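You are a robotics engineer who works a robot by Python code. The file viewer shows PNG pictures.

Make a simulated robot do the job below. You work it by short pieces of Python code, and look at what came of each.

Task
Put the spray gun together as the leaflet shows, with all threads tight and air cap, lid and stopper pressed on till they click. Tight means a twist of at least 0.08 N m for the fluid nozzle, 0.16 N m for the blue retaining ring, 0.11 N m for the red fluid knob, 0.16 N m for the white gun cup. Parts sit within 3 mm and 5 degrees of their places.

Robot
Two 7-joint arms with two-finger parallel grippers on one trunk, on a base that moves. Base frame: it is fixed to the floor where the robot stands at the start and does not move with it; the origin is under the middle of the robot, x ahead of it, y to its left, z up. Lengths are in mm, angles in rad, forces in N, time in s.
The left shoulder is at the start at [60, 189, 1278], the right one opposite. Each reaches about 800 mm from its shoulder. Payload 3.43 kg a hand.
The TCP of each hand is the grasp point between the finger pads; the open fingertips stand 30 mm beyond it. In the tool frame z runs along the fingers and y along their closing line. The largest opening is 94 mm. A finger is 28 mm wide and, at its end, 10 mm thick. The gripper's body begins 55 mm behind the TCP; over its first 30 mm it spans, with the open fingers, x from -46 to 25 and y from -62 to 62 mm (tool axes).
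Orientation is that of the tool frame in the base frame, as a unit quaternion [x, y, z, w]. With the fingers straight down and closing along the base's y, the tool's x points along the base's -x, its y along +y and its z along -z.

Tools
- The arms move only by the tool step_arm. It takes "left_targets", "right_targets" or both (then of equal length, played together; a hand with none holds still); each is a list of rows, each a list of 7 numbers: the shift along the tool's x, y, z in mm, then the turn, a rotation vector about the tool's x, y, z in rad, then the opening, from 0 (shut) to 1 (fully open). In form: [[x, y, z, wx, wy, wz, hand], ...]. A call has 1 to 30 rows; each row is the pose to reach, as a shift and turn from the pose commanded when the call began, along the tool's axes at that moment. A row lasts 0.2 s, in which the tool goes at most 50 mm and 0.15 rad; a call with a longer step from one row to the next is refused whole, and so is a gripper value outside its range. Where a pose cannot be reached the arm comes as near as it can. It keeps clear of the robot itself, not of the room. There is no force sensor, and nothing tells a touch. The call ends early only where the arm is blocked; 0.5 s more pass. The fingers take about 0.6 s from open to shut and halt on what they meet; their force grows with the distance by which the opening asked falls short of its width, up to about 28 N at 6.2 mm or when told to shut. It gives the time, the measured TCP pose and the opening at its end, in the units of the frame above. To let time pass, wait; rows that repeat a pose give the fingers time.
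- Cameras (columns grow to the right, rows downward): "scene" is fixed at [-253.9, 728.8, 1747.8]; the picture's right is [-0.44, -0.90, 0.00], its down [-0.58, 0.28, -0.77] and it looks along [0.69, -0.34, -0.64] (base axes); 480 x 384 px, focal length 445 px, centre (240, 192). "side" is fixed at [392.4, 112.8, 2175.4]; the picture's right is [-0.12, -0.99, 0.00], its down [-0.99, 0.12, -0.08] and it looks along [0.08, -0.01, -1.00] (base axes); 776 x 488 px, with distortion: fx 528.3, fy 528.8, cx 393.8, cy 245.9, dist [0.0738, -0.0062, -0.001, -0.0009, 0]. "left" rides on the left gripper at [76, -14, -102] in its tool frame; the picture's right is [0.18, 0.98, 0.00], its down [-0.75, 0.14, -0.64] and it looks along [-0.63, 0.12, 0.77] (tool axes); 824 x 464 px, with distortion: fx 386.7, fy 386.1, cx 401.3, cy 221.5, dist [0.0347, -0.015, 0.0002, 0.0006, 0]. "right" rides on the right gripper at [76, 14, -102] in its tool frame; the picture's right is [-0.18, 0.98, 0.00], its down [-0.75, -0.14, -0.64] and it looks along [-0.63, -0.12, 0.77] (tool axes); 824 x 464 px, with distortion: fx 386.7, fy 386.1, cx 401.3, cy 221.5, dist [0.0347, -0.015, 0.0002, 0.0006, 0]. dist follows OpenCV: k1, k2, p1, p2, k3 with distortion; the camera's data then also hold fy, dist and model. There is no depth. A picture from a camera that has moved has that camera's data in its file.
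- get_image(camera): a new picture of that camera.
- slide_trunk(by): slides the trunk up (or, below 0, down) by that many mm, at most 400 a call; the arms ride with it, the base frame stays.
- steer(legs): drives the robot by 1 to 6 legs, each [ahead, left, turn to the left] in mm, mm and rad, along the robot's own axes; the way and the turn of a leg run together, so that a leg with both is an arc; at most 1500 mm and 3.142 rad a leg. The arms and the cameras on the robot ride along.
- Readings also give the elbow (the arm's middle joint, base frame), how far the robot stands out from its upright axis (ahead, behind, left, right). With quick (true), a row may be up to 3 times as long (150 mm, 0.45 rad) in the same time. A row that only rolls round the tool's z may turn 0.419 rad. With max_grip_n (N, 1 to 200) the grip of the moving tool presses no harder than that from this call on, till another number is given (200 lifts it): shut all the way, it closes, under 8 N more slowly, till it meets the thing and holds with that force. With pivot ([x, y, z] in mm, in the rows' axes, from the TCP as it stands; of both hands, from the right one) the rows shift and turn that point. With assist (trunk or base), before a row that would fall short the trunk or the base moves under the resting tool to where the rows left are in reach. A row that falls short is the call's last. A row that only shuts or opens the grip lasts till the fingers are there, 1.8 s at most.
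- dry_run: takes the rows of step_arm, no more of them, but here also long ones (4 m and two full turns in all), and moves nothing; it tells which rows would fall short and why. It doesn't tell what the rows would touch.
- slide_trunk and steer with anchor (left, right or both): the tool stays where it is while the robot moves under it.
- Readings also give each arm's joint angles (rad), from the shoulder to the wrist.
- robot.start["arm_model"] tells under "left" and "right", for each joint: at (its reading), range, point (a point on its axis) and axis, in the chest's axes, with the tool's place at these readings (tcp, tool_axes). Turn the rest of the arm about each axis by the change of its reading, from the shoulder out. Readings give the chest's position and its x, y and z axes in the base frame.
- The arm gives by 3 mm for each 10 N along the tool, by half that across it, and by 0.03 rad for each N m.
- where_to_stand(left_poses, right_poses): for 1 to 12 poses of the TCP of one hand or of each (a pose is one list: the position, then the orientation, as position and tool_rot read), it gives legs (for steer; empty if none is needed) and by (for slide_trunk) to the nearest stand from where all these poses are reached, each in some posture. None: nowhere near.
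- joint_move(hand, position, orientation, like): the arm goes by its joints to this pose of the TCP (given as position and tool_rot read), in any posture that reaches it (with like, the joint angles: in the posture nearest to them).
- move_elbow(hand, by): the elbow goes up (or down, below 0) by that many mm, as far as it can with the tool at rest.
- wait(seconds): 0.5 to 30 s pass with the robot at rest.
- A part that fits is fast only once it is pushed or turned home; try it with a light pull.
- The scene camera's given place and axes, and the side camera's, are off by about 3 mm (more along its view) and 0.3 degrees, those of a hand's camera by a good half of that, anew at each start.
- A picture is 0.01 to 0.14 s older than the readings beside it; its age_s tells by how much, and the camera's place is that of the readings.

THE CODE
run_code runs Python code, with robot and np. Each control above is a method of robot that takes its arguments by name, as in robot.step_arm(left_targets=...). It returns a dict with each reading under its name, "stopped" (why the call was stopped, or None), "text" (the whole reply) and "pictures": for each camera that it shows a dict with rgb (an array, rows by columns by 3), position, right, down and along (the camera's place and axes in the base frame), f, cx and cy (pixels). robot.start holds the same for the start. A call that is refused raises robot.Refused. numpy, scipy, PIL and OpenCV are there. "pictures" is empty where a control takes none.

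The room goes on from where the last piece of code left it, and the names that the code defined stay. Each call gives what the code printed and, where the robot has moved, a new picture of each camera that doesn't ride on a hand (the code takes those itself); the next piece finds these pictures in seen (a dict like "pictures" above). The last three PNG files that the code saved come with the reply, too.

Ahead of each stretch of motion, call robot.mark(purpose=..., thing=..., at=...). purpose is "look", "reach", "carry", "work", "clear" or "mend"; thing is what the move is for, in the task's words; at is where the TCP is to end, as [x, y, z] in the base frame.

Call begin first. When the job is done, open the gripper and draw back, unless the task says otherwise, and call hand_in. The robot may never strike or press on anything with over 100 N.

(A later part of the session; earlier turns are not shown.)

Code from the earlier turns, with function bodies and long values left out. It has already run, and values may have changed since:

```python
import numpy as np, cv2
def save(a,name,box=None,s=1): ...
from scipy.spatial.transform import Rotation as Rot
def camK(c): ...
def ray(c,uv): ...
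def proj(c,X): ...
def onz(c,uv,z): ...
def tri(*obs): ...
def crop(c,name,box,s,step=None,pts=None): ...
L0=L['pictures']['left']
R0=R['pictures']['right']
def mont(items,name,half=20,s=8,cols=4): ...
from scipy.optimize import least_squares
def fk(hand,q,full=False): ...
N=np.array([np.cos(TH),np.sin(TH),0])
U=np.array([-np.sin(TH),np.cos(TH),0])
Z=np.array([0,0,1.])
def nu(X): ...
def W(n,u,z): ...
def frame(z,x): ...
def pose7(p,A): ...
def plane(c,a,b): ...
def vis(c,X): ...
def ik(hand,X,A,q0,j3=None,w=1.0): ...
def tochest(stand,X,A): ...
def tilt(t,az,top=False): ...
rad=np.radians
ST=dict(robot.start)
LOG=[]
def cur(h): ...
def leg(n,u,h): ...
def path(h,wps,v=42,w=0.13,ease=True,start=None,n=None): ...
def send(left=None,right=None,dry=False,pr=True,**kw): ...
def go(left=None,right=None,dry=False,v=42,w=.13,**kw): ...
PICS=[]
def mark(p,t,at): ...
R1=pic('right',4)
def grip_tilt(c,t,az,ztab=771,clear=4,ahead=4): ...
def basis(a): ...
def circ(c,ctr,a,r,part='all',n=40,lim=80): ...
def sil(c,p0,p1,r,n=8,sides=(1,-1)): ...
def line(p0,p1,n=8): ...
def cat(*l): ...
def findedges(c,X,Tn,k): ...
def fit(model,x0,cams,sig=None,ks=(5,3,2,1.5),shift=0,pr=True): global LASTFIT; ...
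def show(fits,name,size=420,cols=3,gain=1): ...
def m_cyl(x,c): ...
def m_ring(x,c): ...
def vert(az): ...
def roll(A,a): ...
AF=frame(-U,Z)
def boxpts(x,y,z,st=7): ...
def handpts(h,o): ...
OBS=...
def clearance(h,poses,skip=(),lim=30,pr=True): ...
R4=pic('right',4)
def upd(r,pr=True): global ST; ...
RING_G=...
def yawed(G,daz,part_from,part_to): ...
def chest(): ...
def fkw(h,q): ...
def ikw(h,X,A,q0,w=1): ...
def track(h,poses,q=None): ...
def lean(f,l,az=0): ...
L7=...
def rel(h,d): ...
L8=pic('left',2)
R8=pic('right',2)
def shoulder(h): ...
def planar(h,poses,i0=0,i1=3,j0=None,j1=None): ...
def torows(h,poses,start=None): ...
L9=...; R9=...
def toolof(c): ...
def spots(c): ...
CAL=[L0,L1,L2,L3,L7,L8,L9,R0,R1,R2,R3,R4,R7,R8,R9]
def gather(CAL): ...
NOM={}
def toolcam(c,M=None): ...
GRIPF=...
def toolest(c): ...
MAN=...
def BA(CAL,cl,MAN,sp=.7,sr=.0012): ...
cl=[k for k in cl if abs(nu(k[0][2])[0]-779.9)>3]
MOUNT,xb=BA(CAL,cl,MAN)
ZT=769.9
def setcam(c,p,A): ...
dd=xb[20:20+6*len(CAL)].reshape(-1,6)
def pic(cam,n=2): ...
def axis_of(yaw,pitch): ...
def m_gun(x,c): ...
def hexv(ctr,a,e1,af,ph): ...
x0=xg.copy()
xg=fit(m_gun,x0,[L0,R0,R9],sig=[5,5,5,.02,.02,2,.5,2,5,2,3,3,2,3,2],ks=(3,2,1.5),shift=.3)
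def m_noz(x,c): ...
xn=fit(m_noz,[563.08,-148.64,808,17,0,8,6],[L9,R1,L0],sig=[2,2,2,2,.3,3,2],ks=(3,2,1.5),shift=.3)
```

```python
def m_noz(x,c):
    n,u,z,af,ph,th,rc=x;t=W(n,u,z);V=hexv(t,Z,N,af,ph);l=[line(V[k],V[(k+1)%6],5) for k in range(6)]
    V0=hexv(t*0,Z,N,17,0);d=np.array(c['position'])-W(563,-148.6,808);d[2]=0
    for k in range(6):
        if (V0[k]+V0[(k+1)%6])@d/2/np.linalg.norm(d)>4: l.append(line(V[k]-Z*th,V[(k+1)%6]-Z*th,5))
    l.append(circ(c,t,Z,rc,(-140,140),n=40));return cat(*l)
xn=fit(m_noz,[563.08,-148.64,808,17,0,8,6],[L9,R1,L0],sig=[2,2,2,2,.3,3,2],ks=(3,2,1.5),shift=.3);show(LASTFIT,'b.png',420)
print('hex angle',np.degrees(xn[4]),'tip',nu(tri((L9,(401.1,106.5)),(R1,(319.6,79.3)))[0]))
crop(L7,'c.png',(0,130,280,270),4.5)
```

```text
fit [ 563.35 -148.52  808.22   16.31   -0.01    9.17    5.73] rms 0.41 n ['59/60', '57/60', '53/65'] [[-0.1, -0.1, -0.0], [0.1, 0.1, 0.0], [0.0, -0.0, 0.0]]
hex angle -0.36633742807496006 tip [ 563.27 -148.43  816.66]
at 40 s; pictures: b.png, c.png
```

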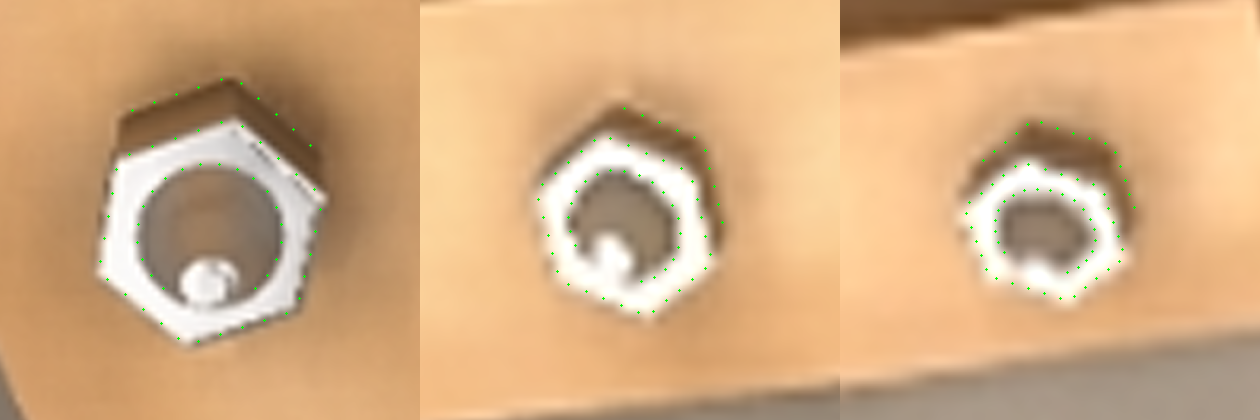

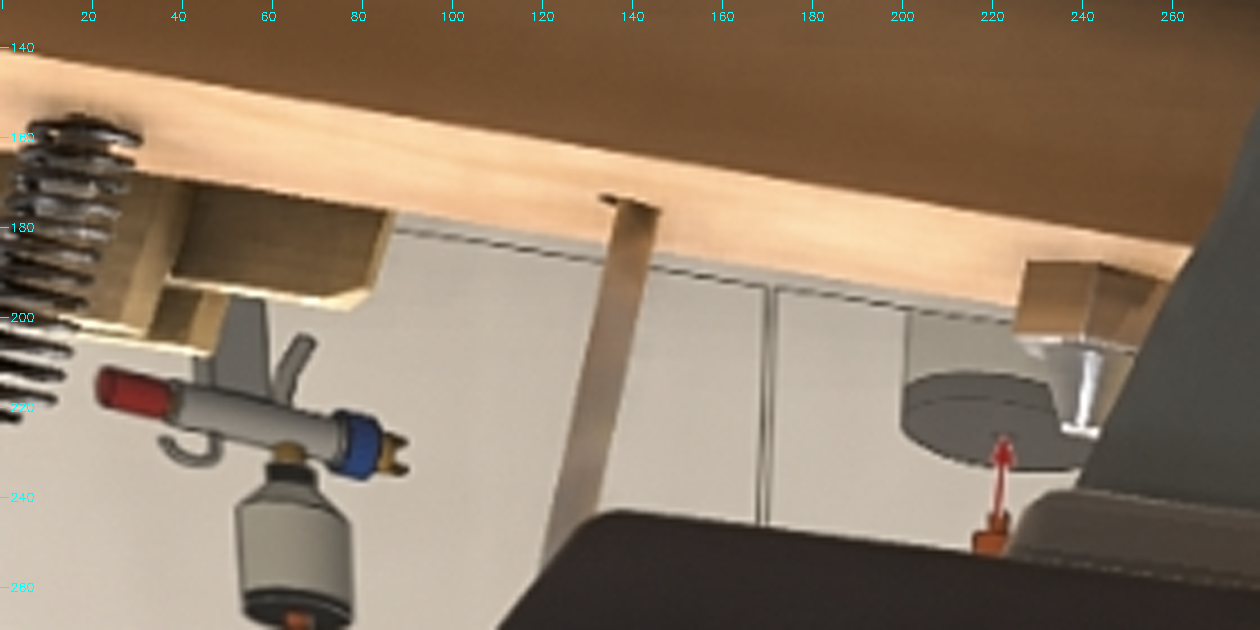

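```python
OBS.update(table=('b',(290,925),(-1270,665),770),rack=('b',(541,586),(-600,-118),800),needle=('c',563.3,-196,5,892),gun=('b',(375,410),(-398,-281),924),inlet=('c',392.7,-318,9,944),stand=('b',(368,417),(-378,-318),830),hook=('b',(389,396),(-400,-355),950))
def st(c): return c['tp'],c['tA']
def rollrow(r,o): return r[:6]+[o]
pN=W(563.3,-148.5,831.2);AN=vert(rad(59.6))
pl=path('left',[(pN+Z*20,AN,.32),(pN,AN,.30,18)],v=32,start=st(L9));clearance('left',pl)
rows=torows('left',pl,st(L9));rows.append(rollrow(rows[-1],0))
mark('reach','fluid nozzle',pN)
send(left=rows,max_grip_n=20)
L10=pic('left');print(nu(L10['tp']));crop(L10,'l.png',(300,60,500,240),5)
```

```text
left 4 clear {('needle', 'fingers'): (19.6, 0), ('rack', 'fingers'): (1.2, 3), ('needle', 'body'): (11.0, 3)}
t 41.8 stopped None
  left [ 563.66 -146.86  831.  ] w 18.0 q [-0.02  1.23  0.07  1.68 -0.    0.17  1.06]
  right [ 480.38 -331.78  984.7 ] w 92.8 q [-0.54  0.42  0.65  1.67 -0.    0.41 -2.6 ]
  ! left joints allow a turn about the tool's z of: [4.014, -1.92]
[ 564.1  -147.07  832.1 ]
at 42 s; pictures: scene, side, l.png
```

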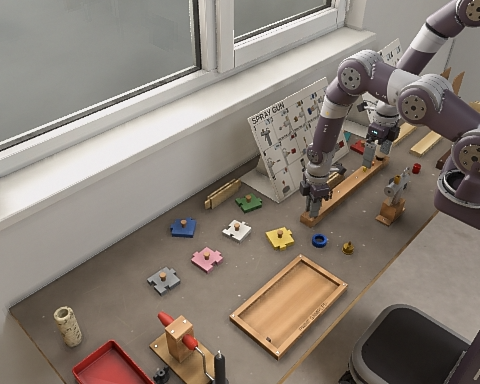

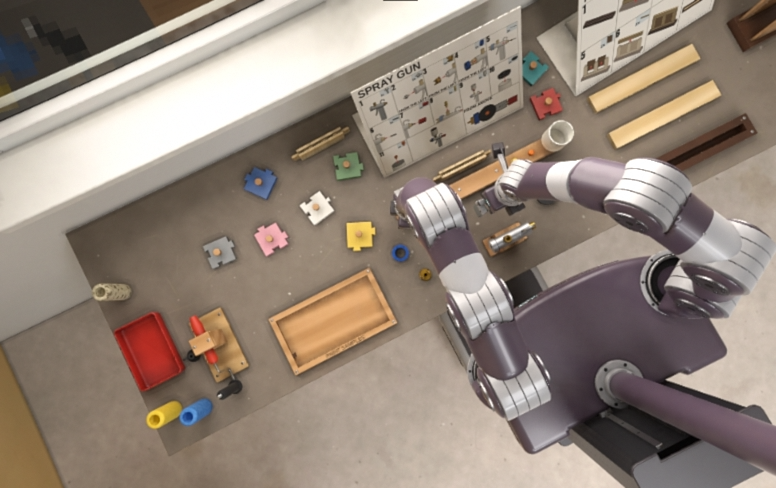

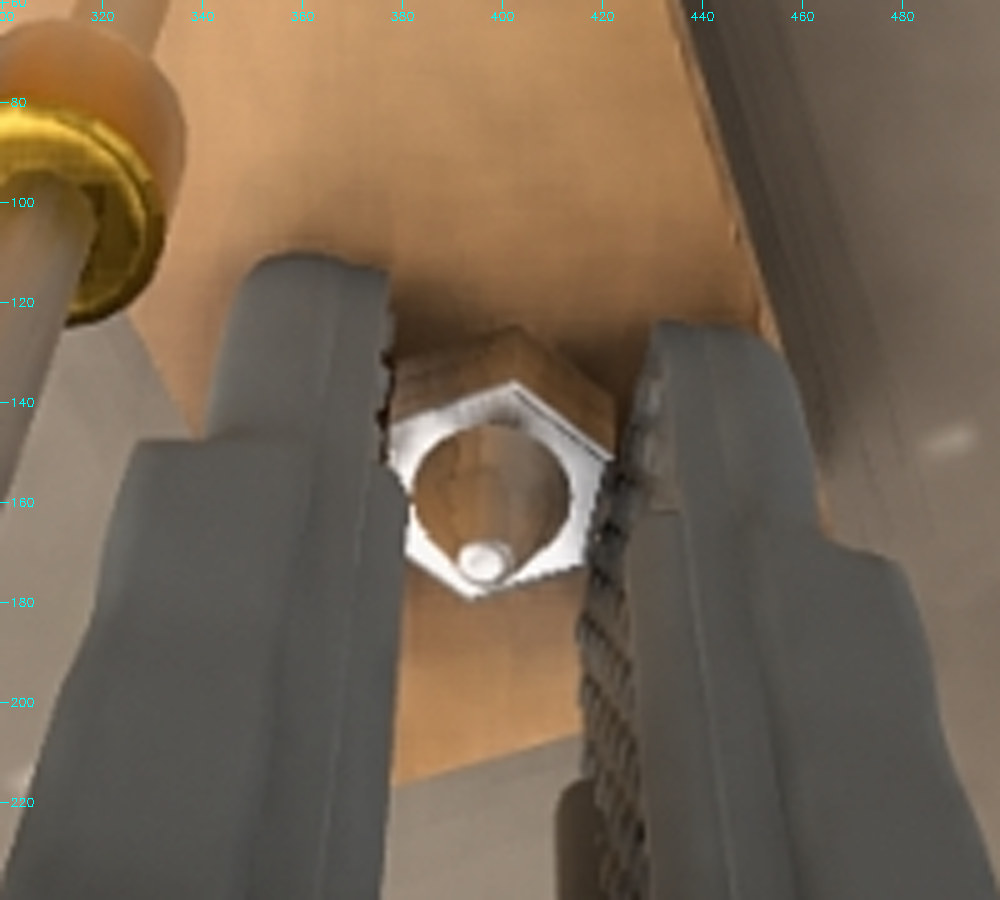

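```python
def tc(c):
    d=toolcam(c,MOUNT);return d
EZ=np.array([0,0,1.]);EX=np.array([1.,0,0]);EY=np.array([0,1.,0])
def nozpts(c,t,a,e1,ph,stem=None,low=True):
    # t: centre of hex face toward the hand, a: axis toward the gun
    V=hexv(t,a,e1,16.25,ph);l=[line(V[k],V[(k+1)%6],6) for k in(0,2,3,5)]
    if low: l+=[line(V[k]+a*9,V[(k+1)%6]+a*9,6) for k in(0,5)]
    l+=[circ(c,t,a,5.7,(-80,80),n=24),circ(c,t-a*8.7,a,1.7,'all',n=10)]
    if stem: l+=[circ(c,t+a*(9+stem[1]),a,stem[0],'near',n=24,lim=70)]
    return l
def m_nozT(x,c):
    a=np.array([x[3],x[4],1]);a/=np.linalg.norm(a);e1=EX-a*a[0];e1/=np.linalg.norm(e1)
    return cat(*nozpts(c,np.array(x[:3]),a,e1,x[5]))
xnt=fit(m_nozT,[1,0,23,0,0,0],[tc(L10)],sig=[3,.3,1.,.01,.01,.1],ks=(4,2,1.5));show(LASTFIT,'a.png',500)
print('from world',L10['tA'].T@(W(563.3,-148.5,808.2)-L10['tp']))
GF=W(*xg[:3])
p,A=st(L10)
pre=GF+U*(30+2+10+14)
pl=path('left',[(p+Z*28,A,0,20),(W(500,-145,890),lean(rad(12),0,rad(75))),(W(455,-150,905),lean(rad(14),rad(-12),rad(88))),(pre+U*25,AF),(pre,AF)],v=40,w=.135,start=st(L10))
pl=planar('left',pl,2,3,5,8)
clearance('left',pl,skip=('rack',));print(track('left',pl))
send(left=torows('left',pl,st(L10)),dry=True)
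```

```text
fit [ 1.14 -0.1  22.6   0.    0.   -0.01] rms 0.55 n ['52/58'] 
from world [ 1.62 -0.08 23.91]
left 19 clear {('needle', 'fingers'): (22.7, 1), ('needle', 'body'): (13.4, 0), ('gun', 'fingers'): (26.1, 18)}
[[-0.02  1.2   0.06  1.7  -0.01  0.18  1.06  0.  ]
 [-0.02  1.14  0.07  1.77  0.01  0.15  1.07  0.  ]
 [-0.02  0.97  0.27  1.8  -0.09  0.01  1.25  0.  ]
 [-0.02  0.88  0.34  1.94  0.01 -0.18  1.25  0.  ]
 [-0.02  0.82  0.39  2.04  0.   -0.32  1.36  0.  ]
 [-0.03  0.78  0.43  2.11  0.   -0.41  1.46  0.  ]
 [ 0.02  0.76  0.45  2.18 -0.17 -0.49  1.65  0.  ]
 [ 0.13  0.8   0.4   2.22 -0.51 -0.54  1.87  0.  ]
 [ 0.29  0.91  0.29  2.22 -1.   -0.59  2.16  0.  ]
 [ 0.36  0.98  0.25  2.2  -1.23 -0.65  2.3   0.  ]
 [ 0.42  1.05  0.21  2.18 -1.44 -0.71  2.44  0.  ]
 [ 0.47  1.12  0.18  2.13 -1.61 -0.79  2.55  0.  ]
 [ 0.51  1.2   0.16  2.08 -1.75 -0.88  2.64  0.  ]
 [ 0.54  1.27  0.15  2.02 -1.87 -0.98  2.71  0.  ]
 [ 0.56  1.35  0.13  1.95 -1.96 -1.08  2.78  0.  ]
 [ 0.58  1.44  0.12  1.88 -2.04 -1.19  2.82  0.  ]
 [ 0.58  1.52  0.11  1.81 -2.09 -1.31  2.86  0.  ]
 [ 0.55  1.58  0.12  1.76 -2.09 -1.39  2.86  0.  ]
 [ 0.5   1.59  0.13  1.77 -2.04 -1.41  2.83  0.  ]]
19 rows: every row is in reach
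at 42 s; pictures: scene, side, a.png
```

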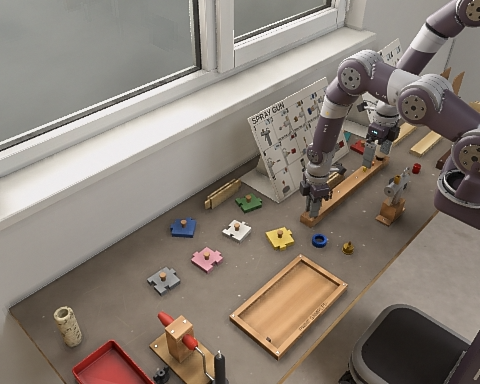

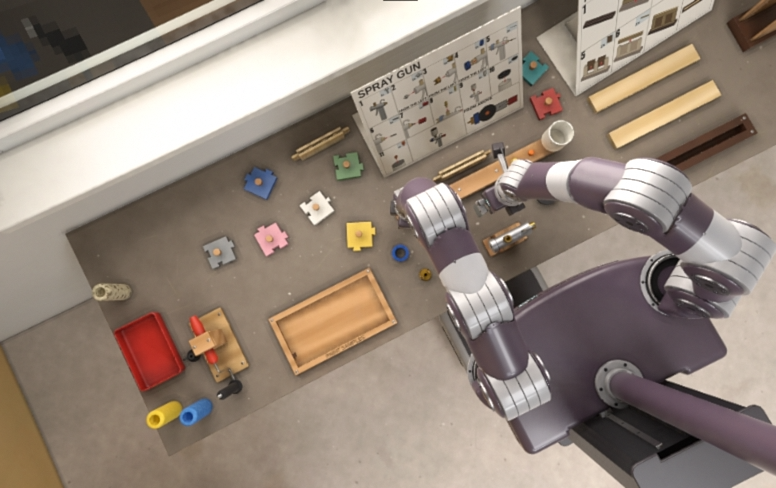

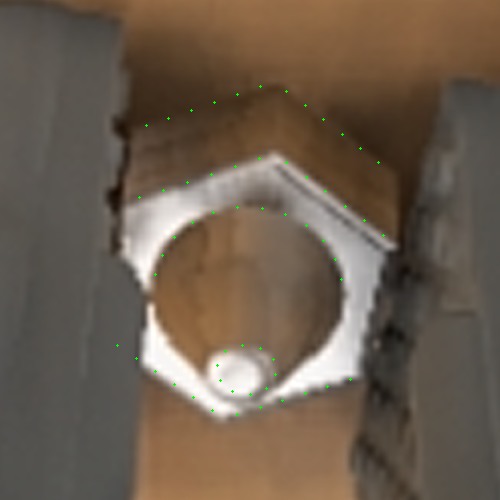

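```python
mark('carry','fluid nozzle',GF+U*32)
send(left=torows('left',pl,st(L10)))
L11=pic('left',3);R11=pic('right',3);print(nu(L11['tp']),Rot.from_matrix(AF.T@L11['tA']).as_rotvec()*1000)
save(L11['rgb'],'l.png',s=1.5);crop(L11,'a.png',(320,20,480,200),6);crop(R11,'b.png',(240,170,420,310),6)
```

```text
Traceback (most recent call last):
  File "code41", line 3, in <module>
    send(left=torows('left',pl,st(L10)))
    ~~~~^^^^^^^^^^^^^^^^^^^^^^^^^^^^^^^^
  File "code8", line 47, in send
    r=robot.step_arm(**a,**kw)
Refused: row 8 steps farther than a row can; nothing moved
at 42 s; pictures: scene, side
```

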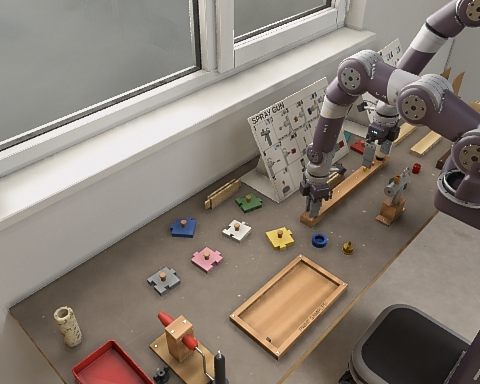

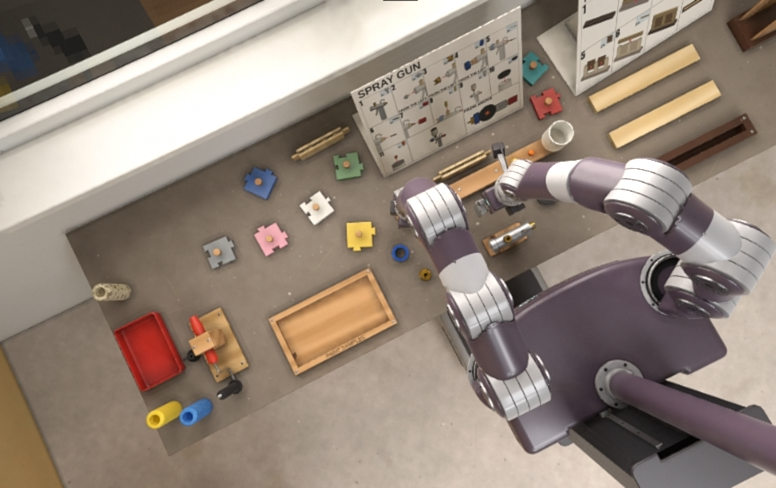

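```python
def retime(poses,start,v=46,w=.142):
    Q=[(start[0],start[1],poses[0][2])]+list(poses)
    cs=[max(1.0,np.linalg.norm(b[0]-a[0])/v,Rot.from_matrix(a[1].T@b[1]).magnitude()/w) for a,b in zip(Q,Q[1:])]
    if max(cs)<=1.0: return list(poses)
    S=np.r_[0,np.cumsum(cs)];m=int(np.ceil(S[-1]));out=[]
    for s in np.linspace(0,S[-1],m+1)[1:]:
        i=min(np.searchsorted(S,s,side='right')-1,len(cs)-1);f=(s-S[i])/cs[i];a,b=Q[i],Q[i+1]
        out.append((a[0]+f*(b[0]-a[0]),a[1]@Rot.from_rotvec(f*Rot.from_matrix(a[1].T@b[1]).as_rotvec()).as_matrix(),a[2]+f*(b[2]-a[2])))
    return out
pl=retime(pl,st(L10));rows=torows('left',pl,st(L10))
r=send(left=rows,dry=True)
if 'every row' in r['text']:
    send(left=rows)
    L11=pic('left',3);R11=pic('right',3);print(nu(L11['tp']),Rot.from_matrix(AF.T@L11['tA']).as_rotvec()*1000)
    save(L11['rgb'],'l.png',s=1.5);crop(L11,'a.png',(320,20,480,200),6);crop(R11,'b.png',(240,170,420,310),6)
```

```text
20 rows: every row is in reach
t 46.2 stopped None
  left [ 393.44 -225.2   906.1 ] w 18.0 q [ 0.49  1.61  0.1   1.78 -2.04 -1.41  2.83]
  right [ 480.57 -331.85  984.6 ] w 92.8 q [-0.54  0.42  0.65  1.67 -0.    0.41 -2.6 ]
  ! left joints allow a turn about the tool's z of: [5.934, -0.175]
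[ 393.95 -226.    908.04] [-1.4   6.06  5.06]
at 46 s; pictures: scene, side, l.png, a.png, b.png
```

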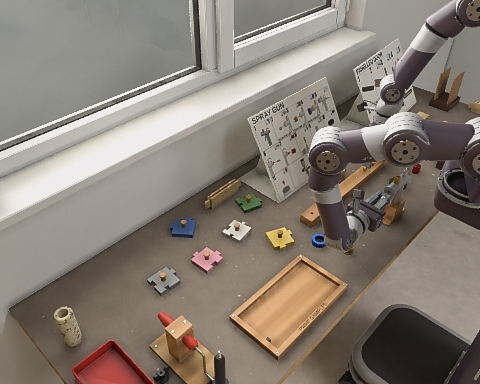

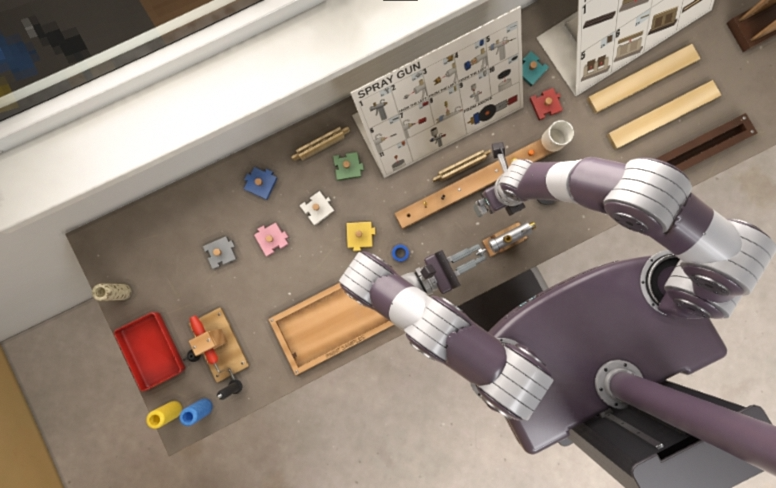

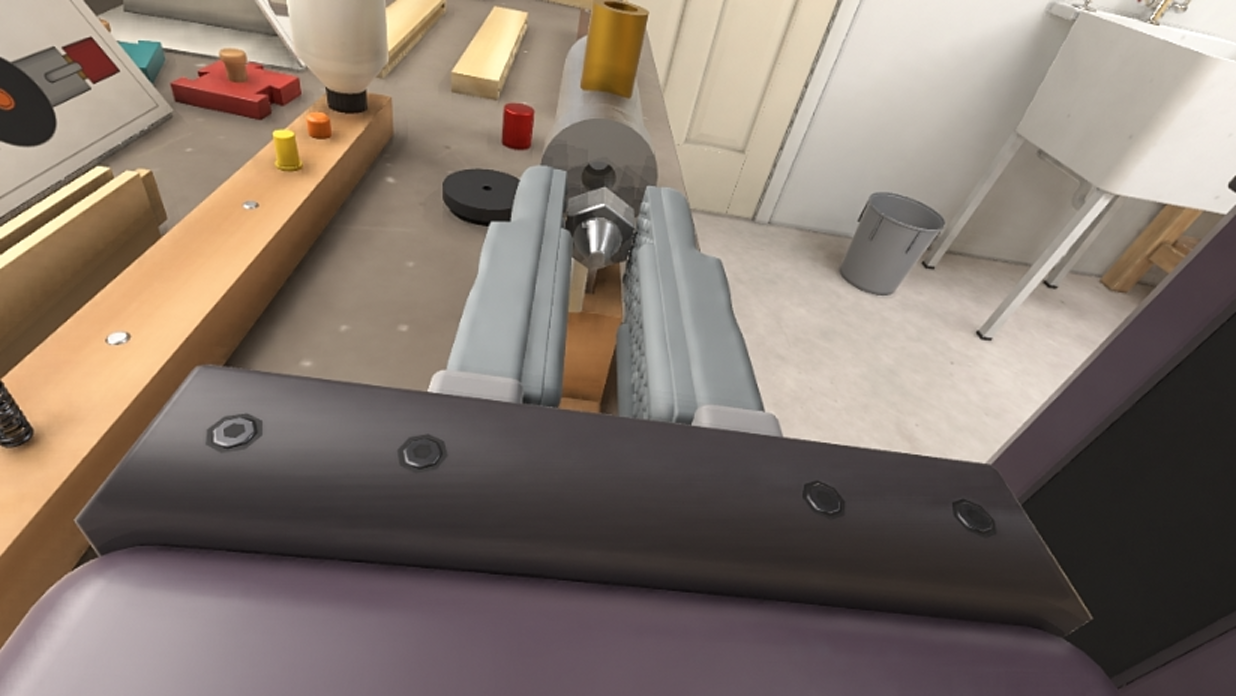

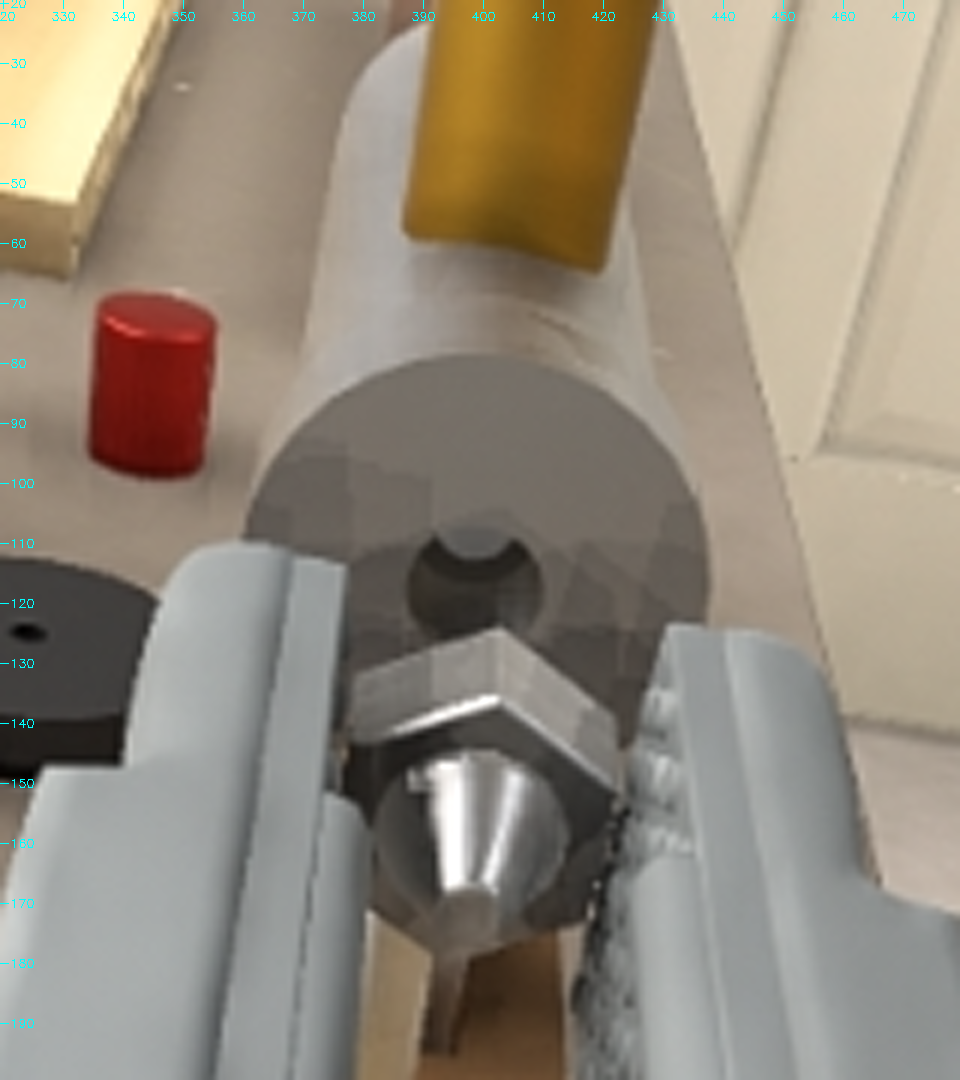

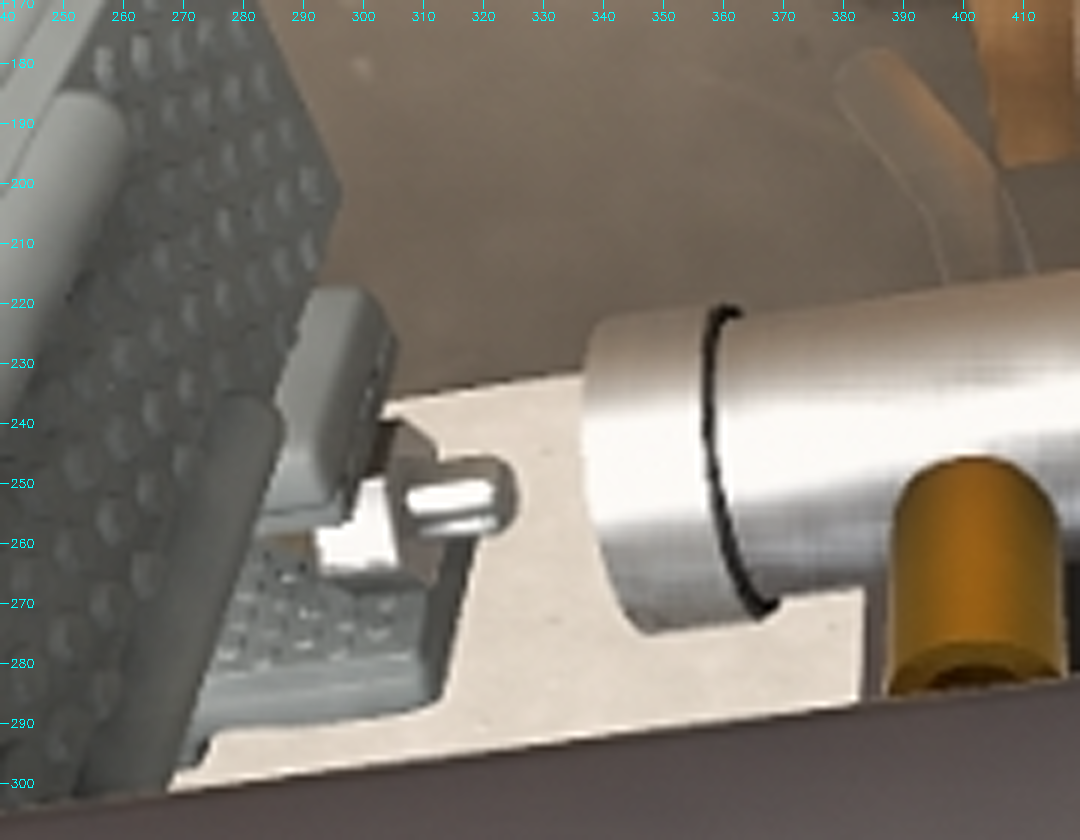

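```python
G=dict(rf=16.9,lg=12,rb=14.9,L=102,rk=8.38,lk=14,ui=37.16,ri=8.39,hi=36.96,rh=4.7)
GF=W(392.7,-280.88,906.57)
def gunparts(c,names,f=None,a=U):
    f=GF if f is None else f;up=np.cross(N,a);l=[];g=G;I=f-a*g['ui'];B=f-a*g['L'];E=B-a*g['lk']
    for nm in names:
        k,arg=(nm if isinstance(nm,tuple) else (nm,None))
        if k=='face': l.append(circ(c,f,a,g['rf'],arg or 'near',n=60))
        if k=='bore': l.append(circ(c,f,a,g['rh'],arg or 'all',n=24))
        if k=='head': l.append(sil(c,f,f-a*12,g['rf'],4))
        if k=='barrel': l.append(sil(c,f-a*(arg or (45,102))[0],f-a*(arg or (45,102))[1],g['rb'],10))
        if k=='back': l.append(circ(c,B,a,g['rb'],arg or 'near'))
        if k=='boss': l.append(sil(c,B-a*(arg or (2,14))[0],B-a*(arg or (2,14))[1],g['rk'],6))
        if k=='bossend': l.append(circ(c,E,a,g['rk'],arg or 'near'))
        if k=='inlet': l.append(sil(c,I+up*(arg or (18,37))[0],I+up*(arg or (18,37))[1],g['ri'],8))
        if k=='inlettop': l.append(circ(c,I+up*g['hi'],up,g['ri'],arg or (-60,60)))
    return l
def reg(c,names,sig=1.5,ks=(5,3,2,1.5),apply=True):
    d=fit(lambda x,c:cat(*gunparts(c,names,GF+W(*x))),[0,0,0],[c],sig=[sig]*3,ks=ks)
    fits=LASTFIT
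    if apply: setcam(c,c['tp']-W(*d),c['tA'])
    return fits
RSIDE=['face','head','barrel','back','boss','bossend','inlet','inlettop']
f1=reg(R11,RSIDE)
f2=reg(L11,[('face',(-75,75)),('face',(-105,-80)),('bore',(50,130)),('bore',(-130,-50)),('inlet',(15,37)),('barrel',(40,90)),'inlettop'])
def m_noz2(x,c):
    t=W(*x[:3]);a=-axis_of(x[3],x[4]);e1=Z-a*a[2];e1/=np.linalg.norm(e1)
    if c['cam']=='left': return cat(*nozpts(c,t,a,e1,x[5]))
    V=hexv(t,a,e1,16.25,x[5])
    return cat(sil(c,t+a*11,t+a*(8+x[7]),x[6],6),circ(c,t+a*(9+x[7]),a,x[6],'far',n=20,lim=70),line(V[0]+a*0,V[0]+a*9,4),line(V[0]+a*9,V[5]+a*9,3),line(V[0],V[5],3),line(V[1],V[1]+a*9,4))
t0=nu(L11['tp']+L11['tA']@xnt[:3])
x2=fit(m_noz2,[*t0,0,0,0,4,10],[L11,R11],sig=[2,2,2,.02,.02,.05,1,2],ks=(4,3,2,1.5))
show(f1+f2+LASTFIT,'a.png',560,2)
print('tilt',x2[3:5]*1000,'hex face in tool',L11['tA'].T@(W(*x2[:3])-L11['tp']),'tool',nu(L11['tp']))
tip=W(*x2[:3])-axis_of(x2[3],x2[4])*(9+x2[7]);print('stem tip rel. bore',nu(tip-GF))
```

```text
fit [0.64 0.14 0.68] rms 0.33 n ['142/146'] 
fit [ 1.3  -0.12  3.55] rms 0.35 n ['125/140'] 
fit [ 392.71 -247.98  905.77   -0.01   -0.01   -0.      4.01    9.62] rms 0.63 n ['55/58', '35/36'] 
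tilt [ -5.75 -11.04] hex face in tool [ 1.15 -0.09 22.11] tool [ 392.65 -225.88  904.49]
stem tip rel. bore [ 0.12 14.28 -0.59]
at 46 s; pictures: a.png
```

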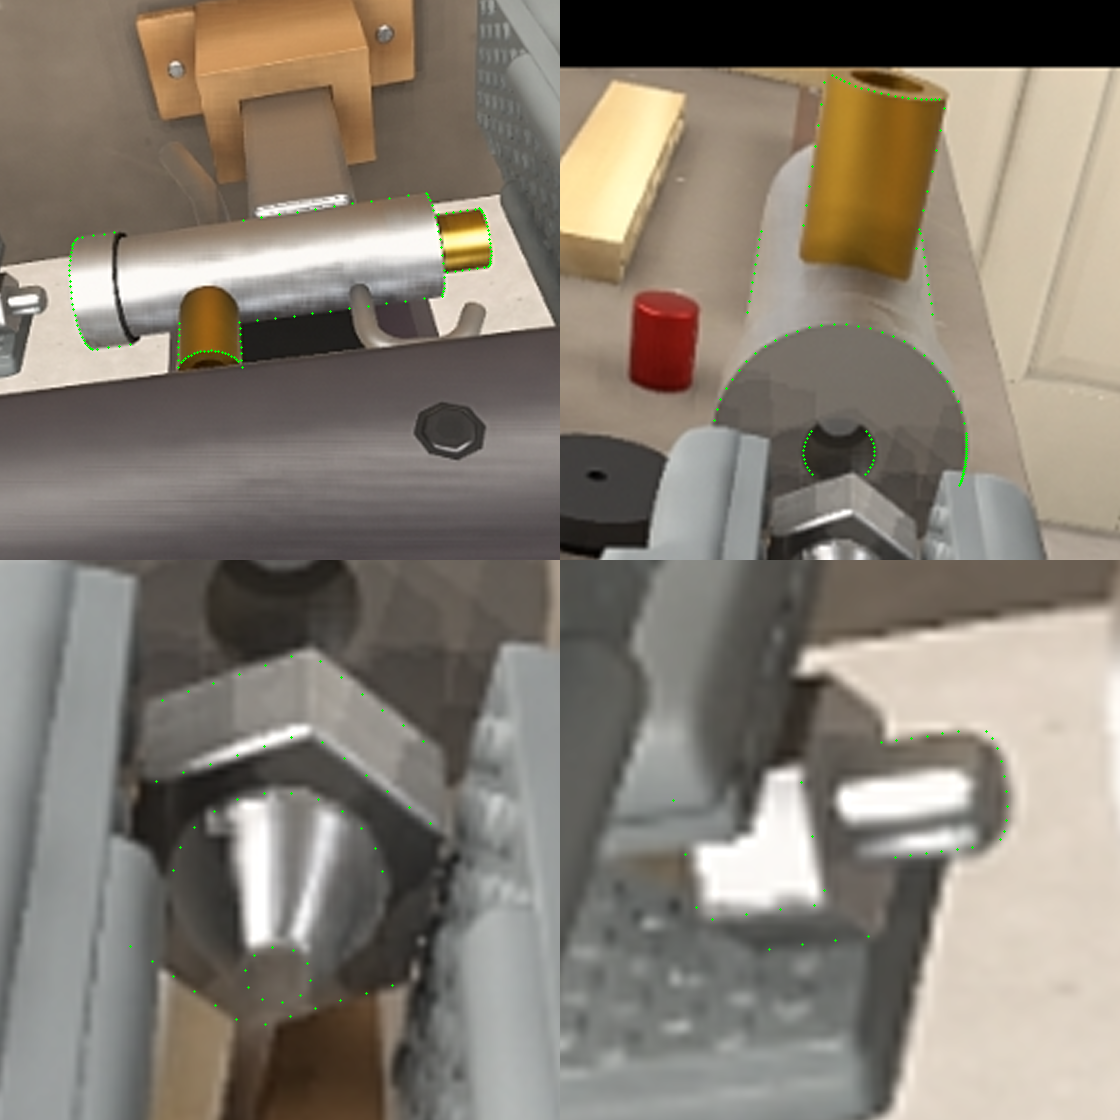

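```python
def lin(h,c,steps,o=0):
    """steps: world displacement vectors (from the pose at call start) -> rows"""
    A=c['tA'];return [[float(v) for v in A.T@np.array(d)]+[0,0,0,o] for d in steps]
cor=W(-.12,0,.6)
mark('carry','fluid nozzle',GF+U*34)
send(left=lin('left',L11,[cor-U*s for s in(6,12,15,18,21.3)]))
def look_noz(guess):
    global x2,Lc,Rc_
    Lc=pic('left',2);Rc_=pic('right',2)
    setcam(Rc_,R11['tp'],R11['tA'])
    f1=reg(Rc_,RSIDE,apply=False)
    return Lc,Rc_
L12,R12=look_noz(None)
crop(L12,'a.png',(320,20,480,200),6);crop(R12,'b.png',(270,190,400,310),8)
print(nu(L12['tp']-L11['tp']))
```

```text
t 48.2 stopped None
  left [ 391.78 -246.22  904.9 ] w 18.0 q [ 0.42  1.61  0.12  1.8  -1.96 -1.42  2.78]
  right [ 480.71 -333.5   985.5 ] w 92.8 q [-0.54  0.42  0.65  1.67 -0.    0.41 -2.6 ]
  ! left joints allow a turn about the tool's z of: [5.76, -0.175]
fit [-0.94 -0.27  0.08] rms 0.45 n ['140/146'] 
[  0.2  -20.24   2.03]
at 48 s; pictures: scene, side, a.png, b.png
```

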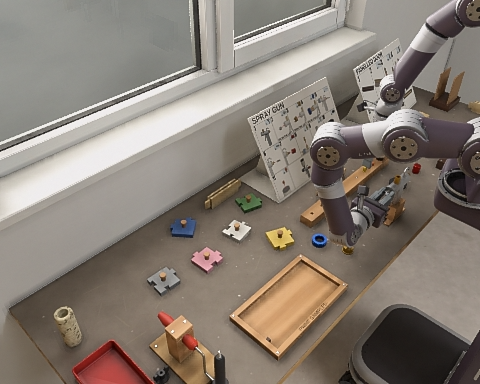

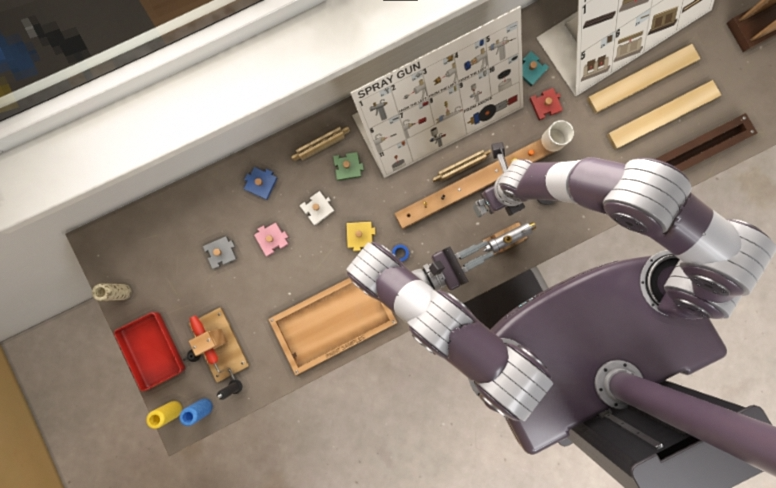

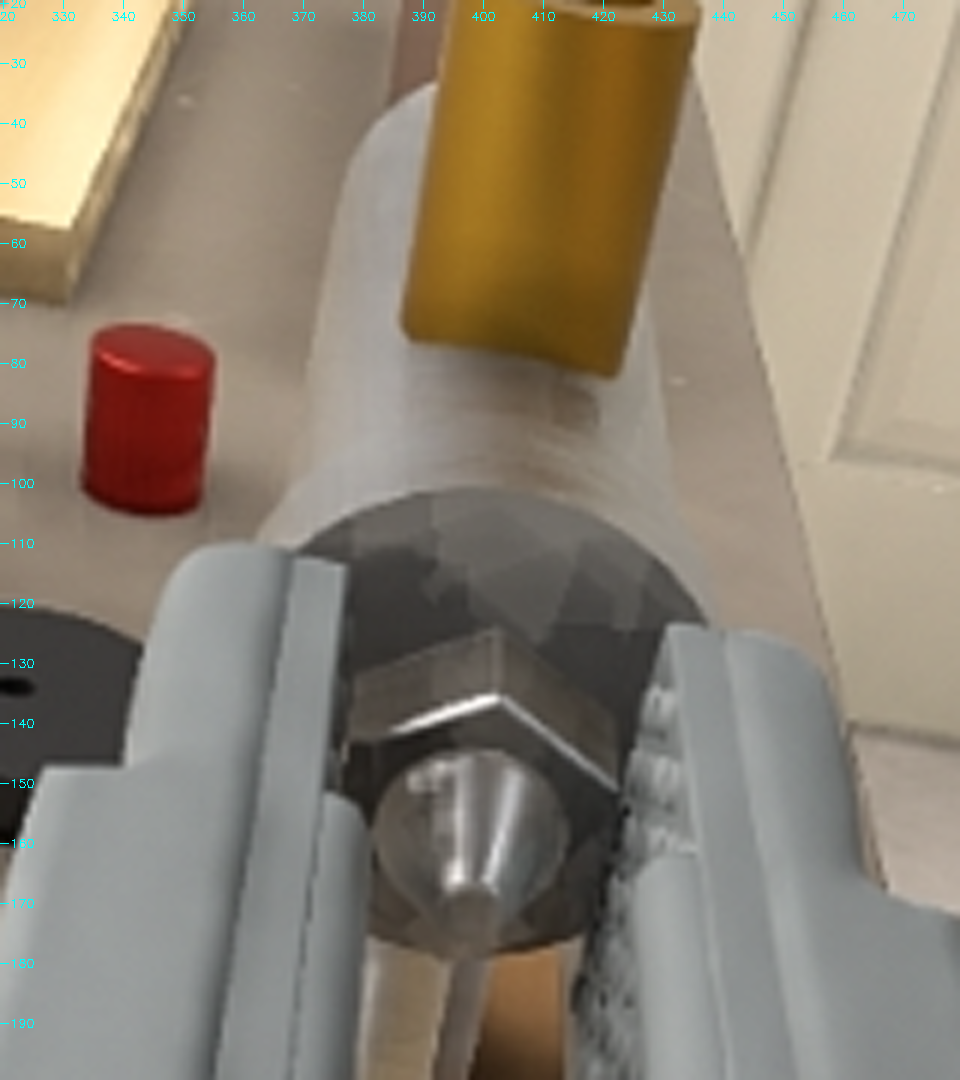

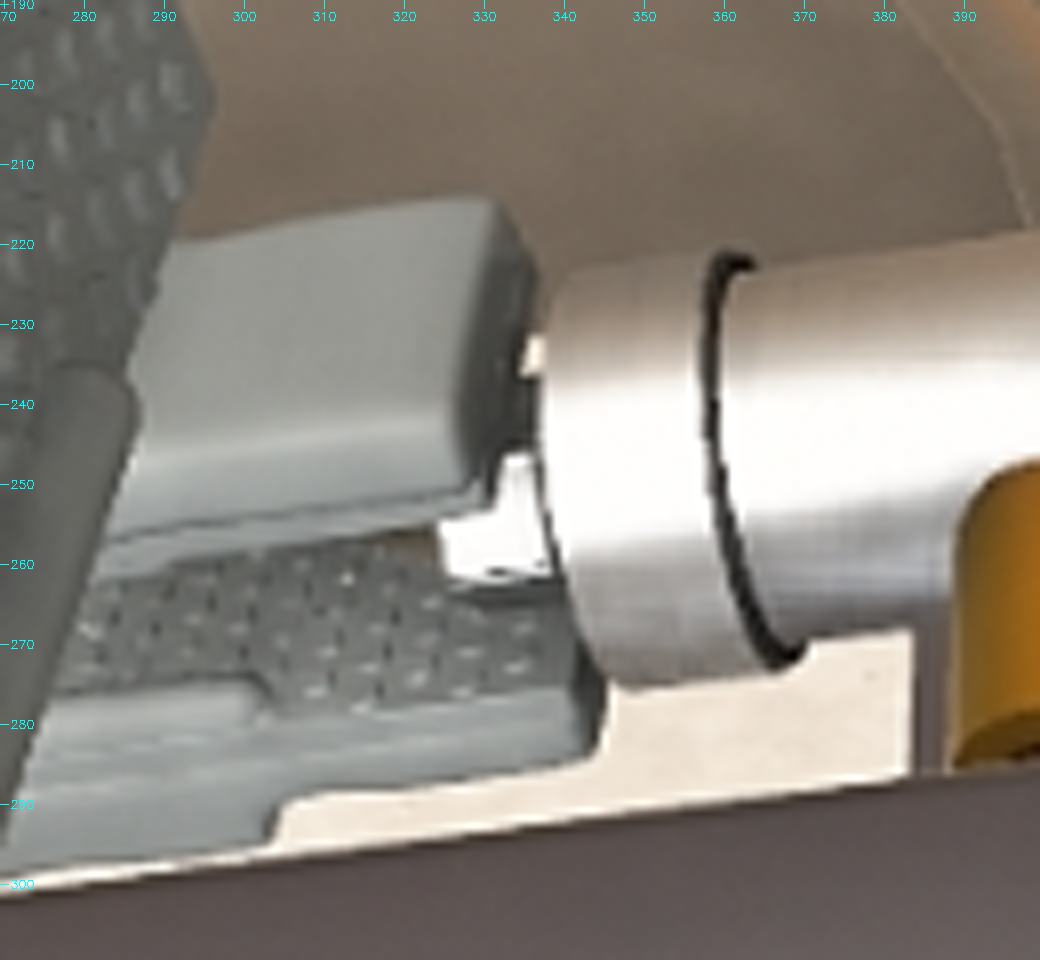

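```python
def tm(c1,c2,box,guess=(0,0),s=6):
    x0,y0,x1,y1=box;g1=cv2.cvtColor(c1['rgb'],cv2.COLOR_RGB2GRAY).astype(np.float32);g2=cv2.cvtColor(c2['rgb'],cv2.COLOR_RGB2GRAY).astype(np.float32)
    gx,gy=int(round(guess[0])),int(round(guess[1]))
    r=cv2.matchTemplate(g2[y0+gy-s:y1+gy+s,x0+gx-s:x1+gx+s],g1[y0:y1,x0:x1],cv2.TM_CCOEFF_NORMED);j,i=np.unravel_index(r.argmax(),r.shape)
    def sub(a,b,c): return .5*(a-c)/(a-2*b+c)
    dx=sub(*r[j,i-1:i+2]) if 0<i<2*s else 0;dy=sub(*r[j-1:j+2,i]) if 0<j<2*s else 0
    return np.array([i-s+dx+gx,j-s+dy+gy,r.max()])
BST=(362,92,502,140);BGUN=(465,205,540,256);BG2=(352,215,375,277)
print('stand',tm(R11,R12,BST),'gun rear',tm(R11,R12,BGUN),'groove',tm(R11,R12,BG2),'finger',tm(R11,R12,(287,255,303,270),(32,-3)))
LFRONT=[('face',(-55,40)),('inlet',(15,36)),('barrel',(40,90))]
f2=reg(L12,LFRONT);print('tool rel gun',nu(L12['tp']-GF),'before',nu(L11['tp']-GF))
show(f2,'a.png',500)
print('nozzle in hand',tm(L11,L12,(385,132,420,170)))
```

```text
stand [ 0.6  -0.18  0.98] gun rear [0.51 1.13 0.97] groove [0.79 0.81 0.98] finger [32.46 -2.72  0.93]
fit [0.07 0.2  1.2 ] rms 0.4 n ['62/66'] 
tool rel gun [ 0.08 34.56 -1.26] before [-0.05 55.   -2.08]
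nozzle in hand [0.06 0.06 0.83]
at 48 s; pictures: a.png
```

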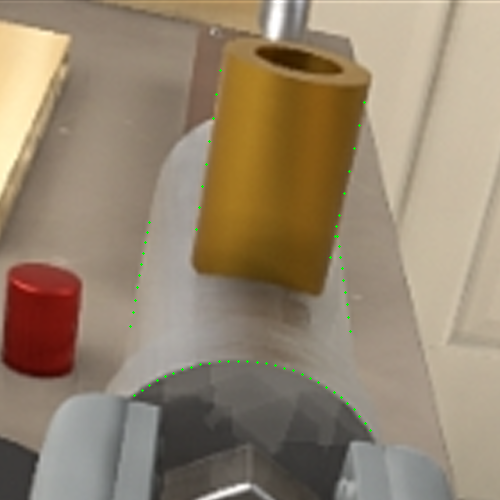

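```python
def m_cap(x,c):
    n,u,z,h,r,rf,hf,rh=x;b=W(n,u,z);t=b+Z*h
    return cat(circ(c,t,Z,r,(-140,-40),n=24),circ(c,t,Z,r,(40,140),n=24),circ(c,b,Z,rf,'near',lim=85),circ(c,t,Z,rh,n=12))
print(nu(tri((L0,(310.8,48.8)),(L9,(721.5,35)),(R9,(180,172.5)))[0]))
h1=tri((L9,(731.5,23.5)),(R9,(180,175)))[0];h2=tri((L9,(738.5,58.5)),(R9,(164.5,182)))[0]
xc=fit(m_cap,[404.5,-119,770,14.5,13.5,16,3,4],[L0,L9,R9],sig=[3,3,.5,3,2,2,1,1],ks=(3,2,1.5),shift=.3);ff=LASTFIT
Rc=MOUNT['left'][1].T;pL_,AL_=RING_G
for k in LOG:
    if k['time']==18.2: pL_,AL_=np.array(k['left_position']),Rot.from_quat(k['left_tool_rot']).as_matrix()
box=np.array([[a,b,c_] for a in(-15,15) for b in(-15,15) for c_ in(-20,0)])@Rc+MOUNT['left'][0]
ff.append((R4,proj(R4,box@AL_.T+pL_)));print(box)
show(ff,'a.png',600,2)
mont([(L0,(312,46)),(R9,(181,168)),(L8,(240,20)),(L8,(360,20))],'b.png',half=28,s=6)
```

```text
[ 404.42 -117.91  787.05]
fit [ 405.15 -117.48  769.83   17.72   14.36   16.66    3.      4.55] rms 0.38 n ['53/56', '45/56', '52/56'] [[-0.1, 0.0, -0.0], [0.0, -0.2, -0.0], [0.1, 0.1, 0.0]]
[[  95.63  -31.52 -107.38]
 [  82.96  -29.18  -92.09]
 [  73.09  -27.32 -126.72]
 [  60.41  -24.98 -111.42]
 [ 101.11   -2.03 -107.35]
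 [  88.43    0.31  -92.06]
 [  78.56    2.18 -126.69]
 [  65.89    4.52 -111.4 ]]
at 48 s; pictures: a.png, b.png
```

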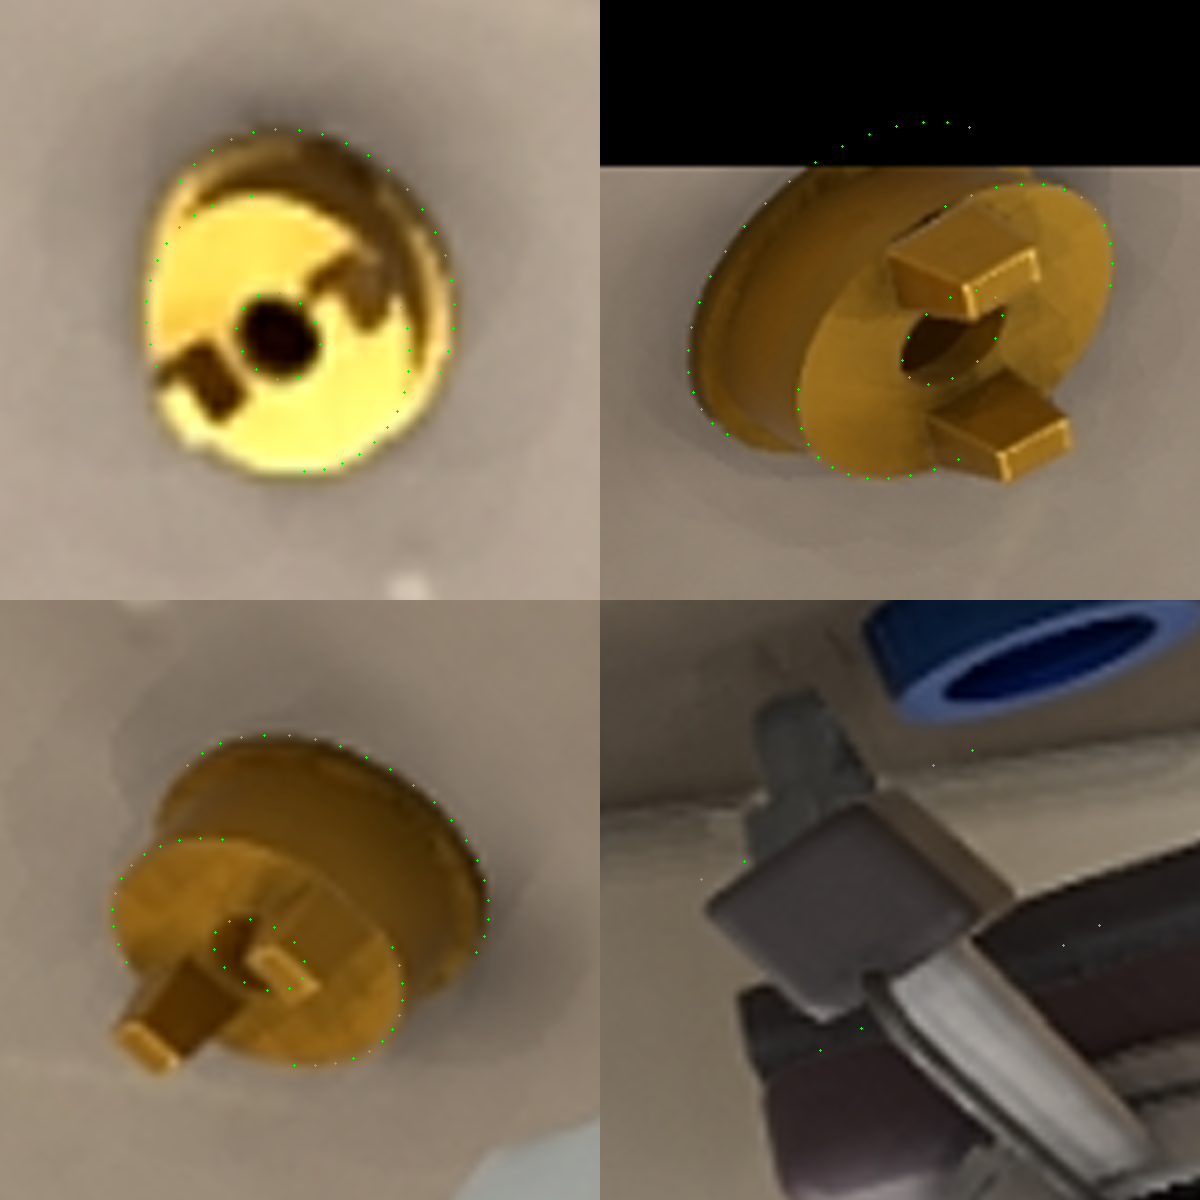

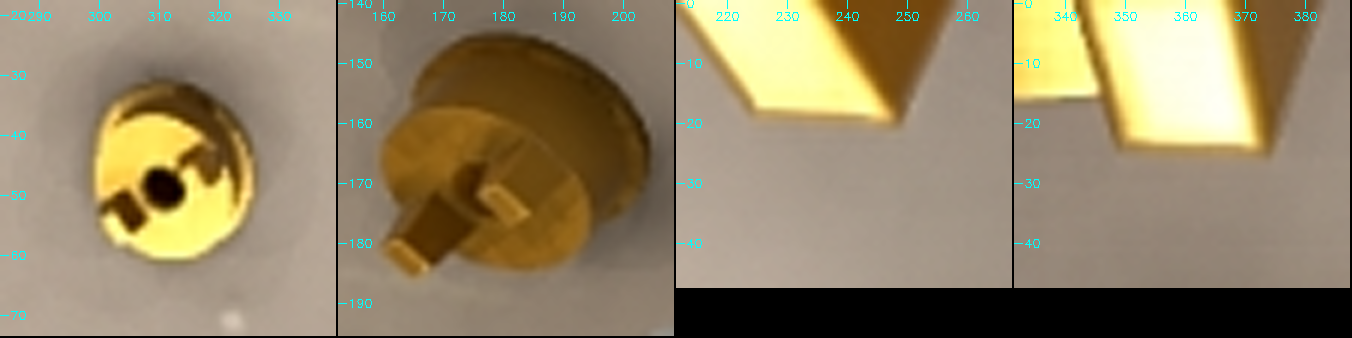

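```python
def handpts(h,o):
    w=o*47
    f=np.vstack([boxpts((-14,14),(w,w+10),(10,30),5),boxpts((-14,14),(w,w+20),(-55,10))]);f=np.vstack([f,f*[1,-1,1]])
    b=np.vstack([boxpts((-46,25),(-62,62),(-85,-55)),boxpts((-48,40),(-64,64),(-125,-85))])
    t=np.linspace(0,2*np.pi,36);wr=np.array([[52*np.cos(a),52*np.sin(a),z] for a in t for z in range(-260,-124,10)])
    cm=boxpts((-15,15),(-15,15),(-20,0))@MOUNT[h][1].T+MOUNT[h][0]
    return {'fingers':f,'body':np.vstack([b,wr]),'cam':cm}
OBS['cap']=('c',405,-117.5,17,798)
def screw(ang,e=(0,0),adv=0,step=.3,o=0,pre=0,d=(0,0)):
    n=int(np.ceil(abs(ang)/step));e=np.array([e[0],e[1],0.]);rows=[]
    for k in range(1,n+1):
        f=k/n;t=e-Rot.from_euler('z',ang*f).apply(e)+EZ*(adv*f+pre)+np.array([d[0],d[1],0])*min(1,k/2)
        rows.append([float(v) for v in t]+[0,0,float(ang*f),o])
    return rows
def twist(h,ang,step=.3,**kw):
    try: return send(**{h:screw(ang,step=step,**kw)})
    except robot.Refused as ex:
        print('refused',ex);return send(**{h:screw(ang,step=.148,**kw)})
mark('work','fluid nozzle',GF+U*32)
twist('left',np.pi,e=(1.15,-.09),adv=1.2,pre=.4)
L13=pic('left');R13=pic('right')
print('stand',tm(R11,R13,BST),'gun rear',tm(R11,R13,BGUN),'groove',tm(R11,R13,BG2),'nozzle in hand',tm(L11,L13,(385,132,420,170)))
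crop(L13,'a.png',(320,20,480,200),6);crop(R13,'b.png',(270,190,400,310),8)
```

```text
t 50.7 stopped None
  left [ 391.59 -248.18  908.3 ] w 18.1 q [ 0.41  1.5   0.3   1.72 -1.96 -1.42 -0.35]
  right [ 480.62 -333.47  985.5 ] w 92.8 q [-0.54  0.43  0.61  1.7  -0.    0.4  -2.6 ]
  ! left joints allow a turn about the tool's z of: [2.618, -3.316]
stand [ 0.51 -0.3   0.97] gun rear [ 1.52 -0.12  0.97] groove [1.96 1.03 0.98] nozzle in hand [ 2.28 -0.72  0.58]
at 51 s; pictures: scene, side, a.png, b.png
```

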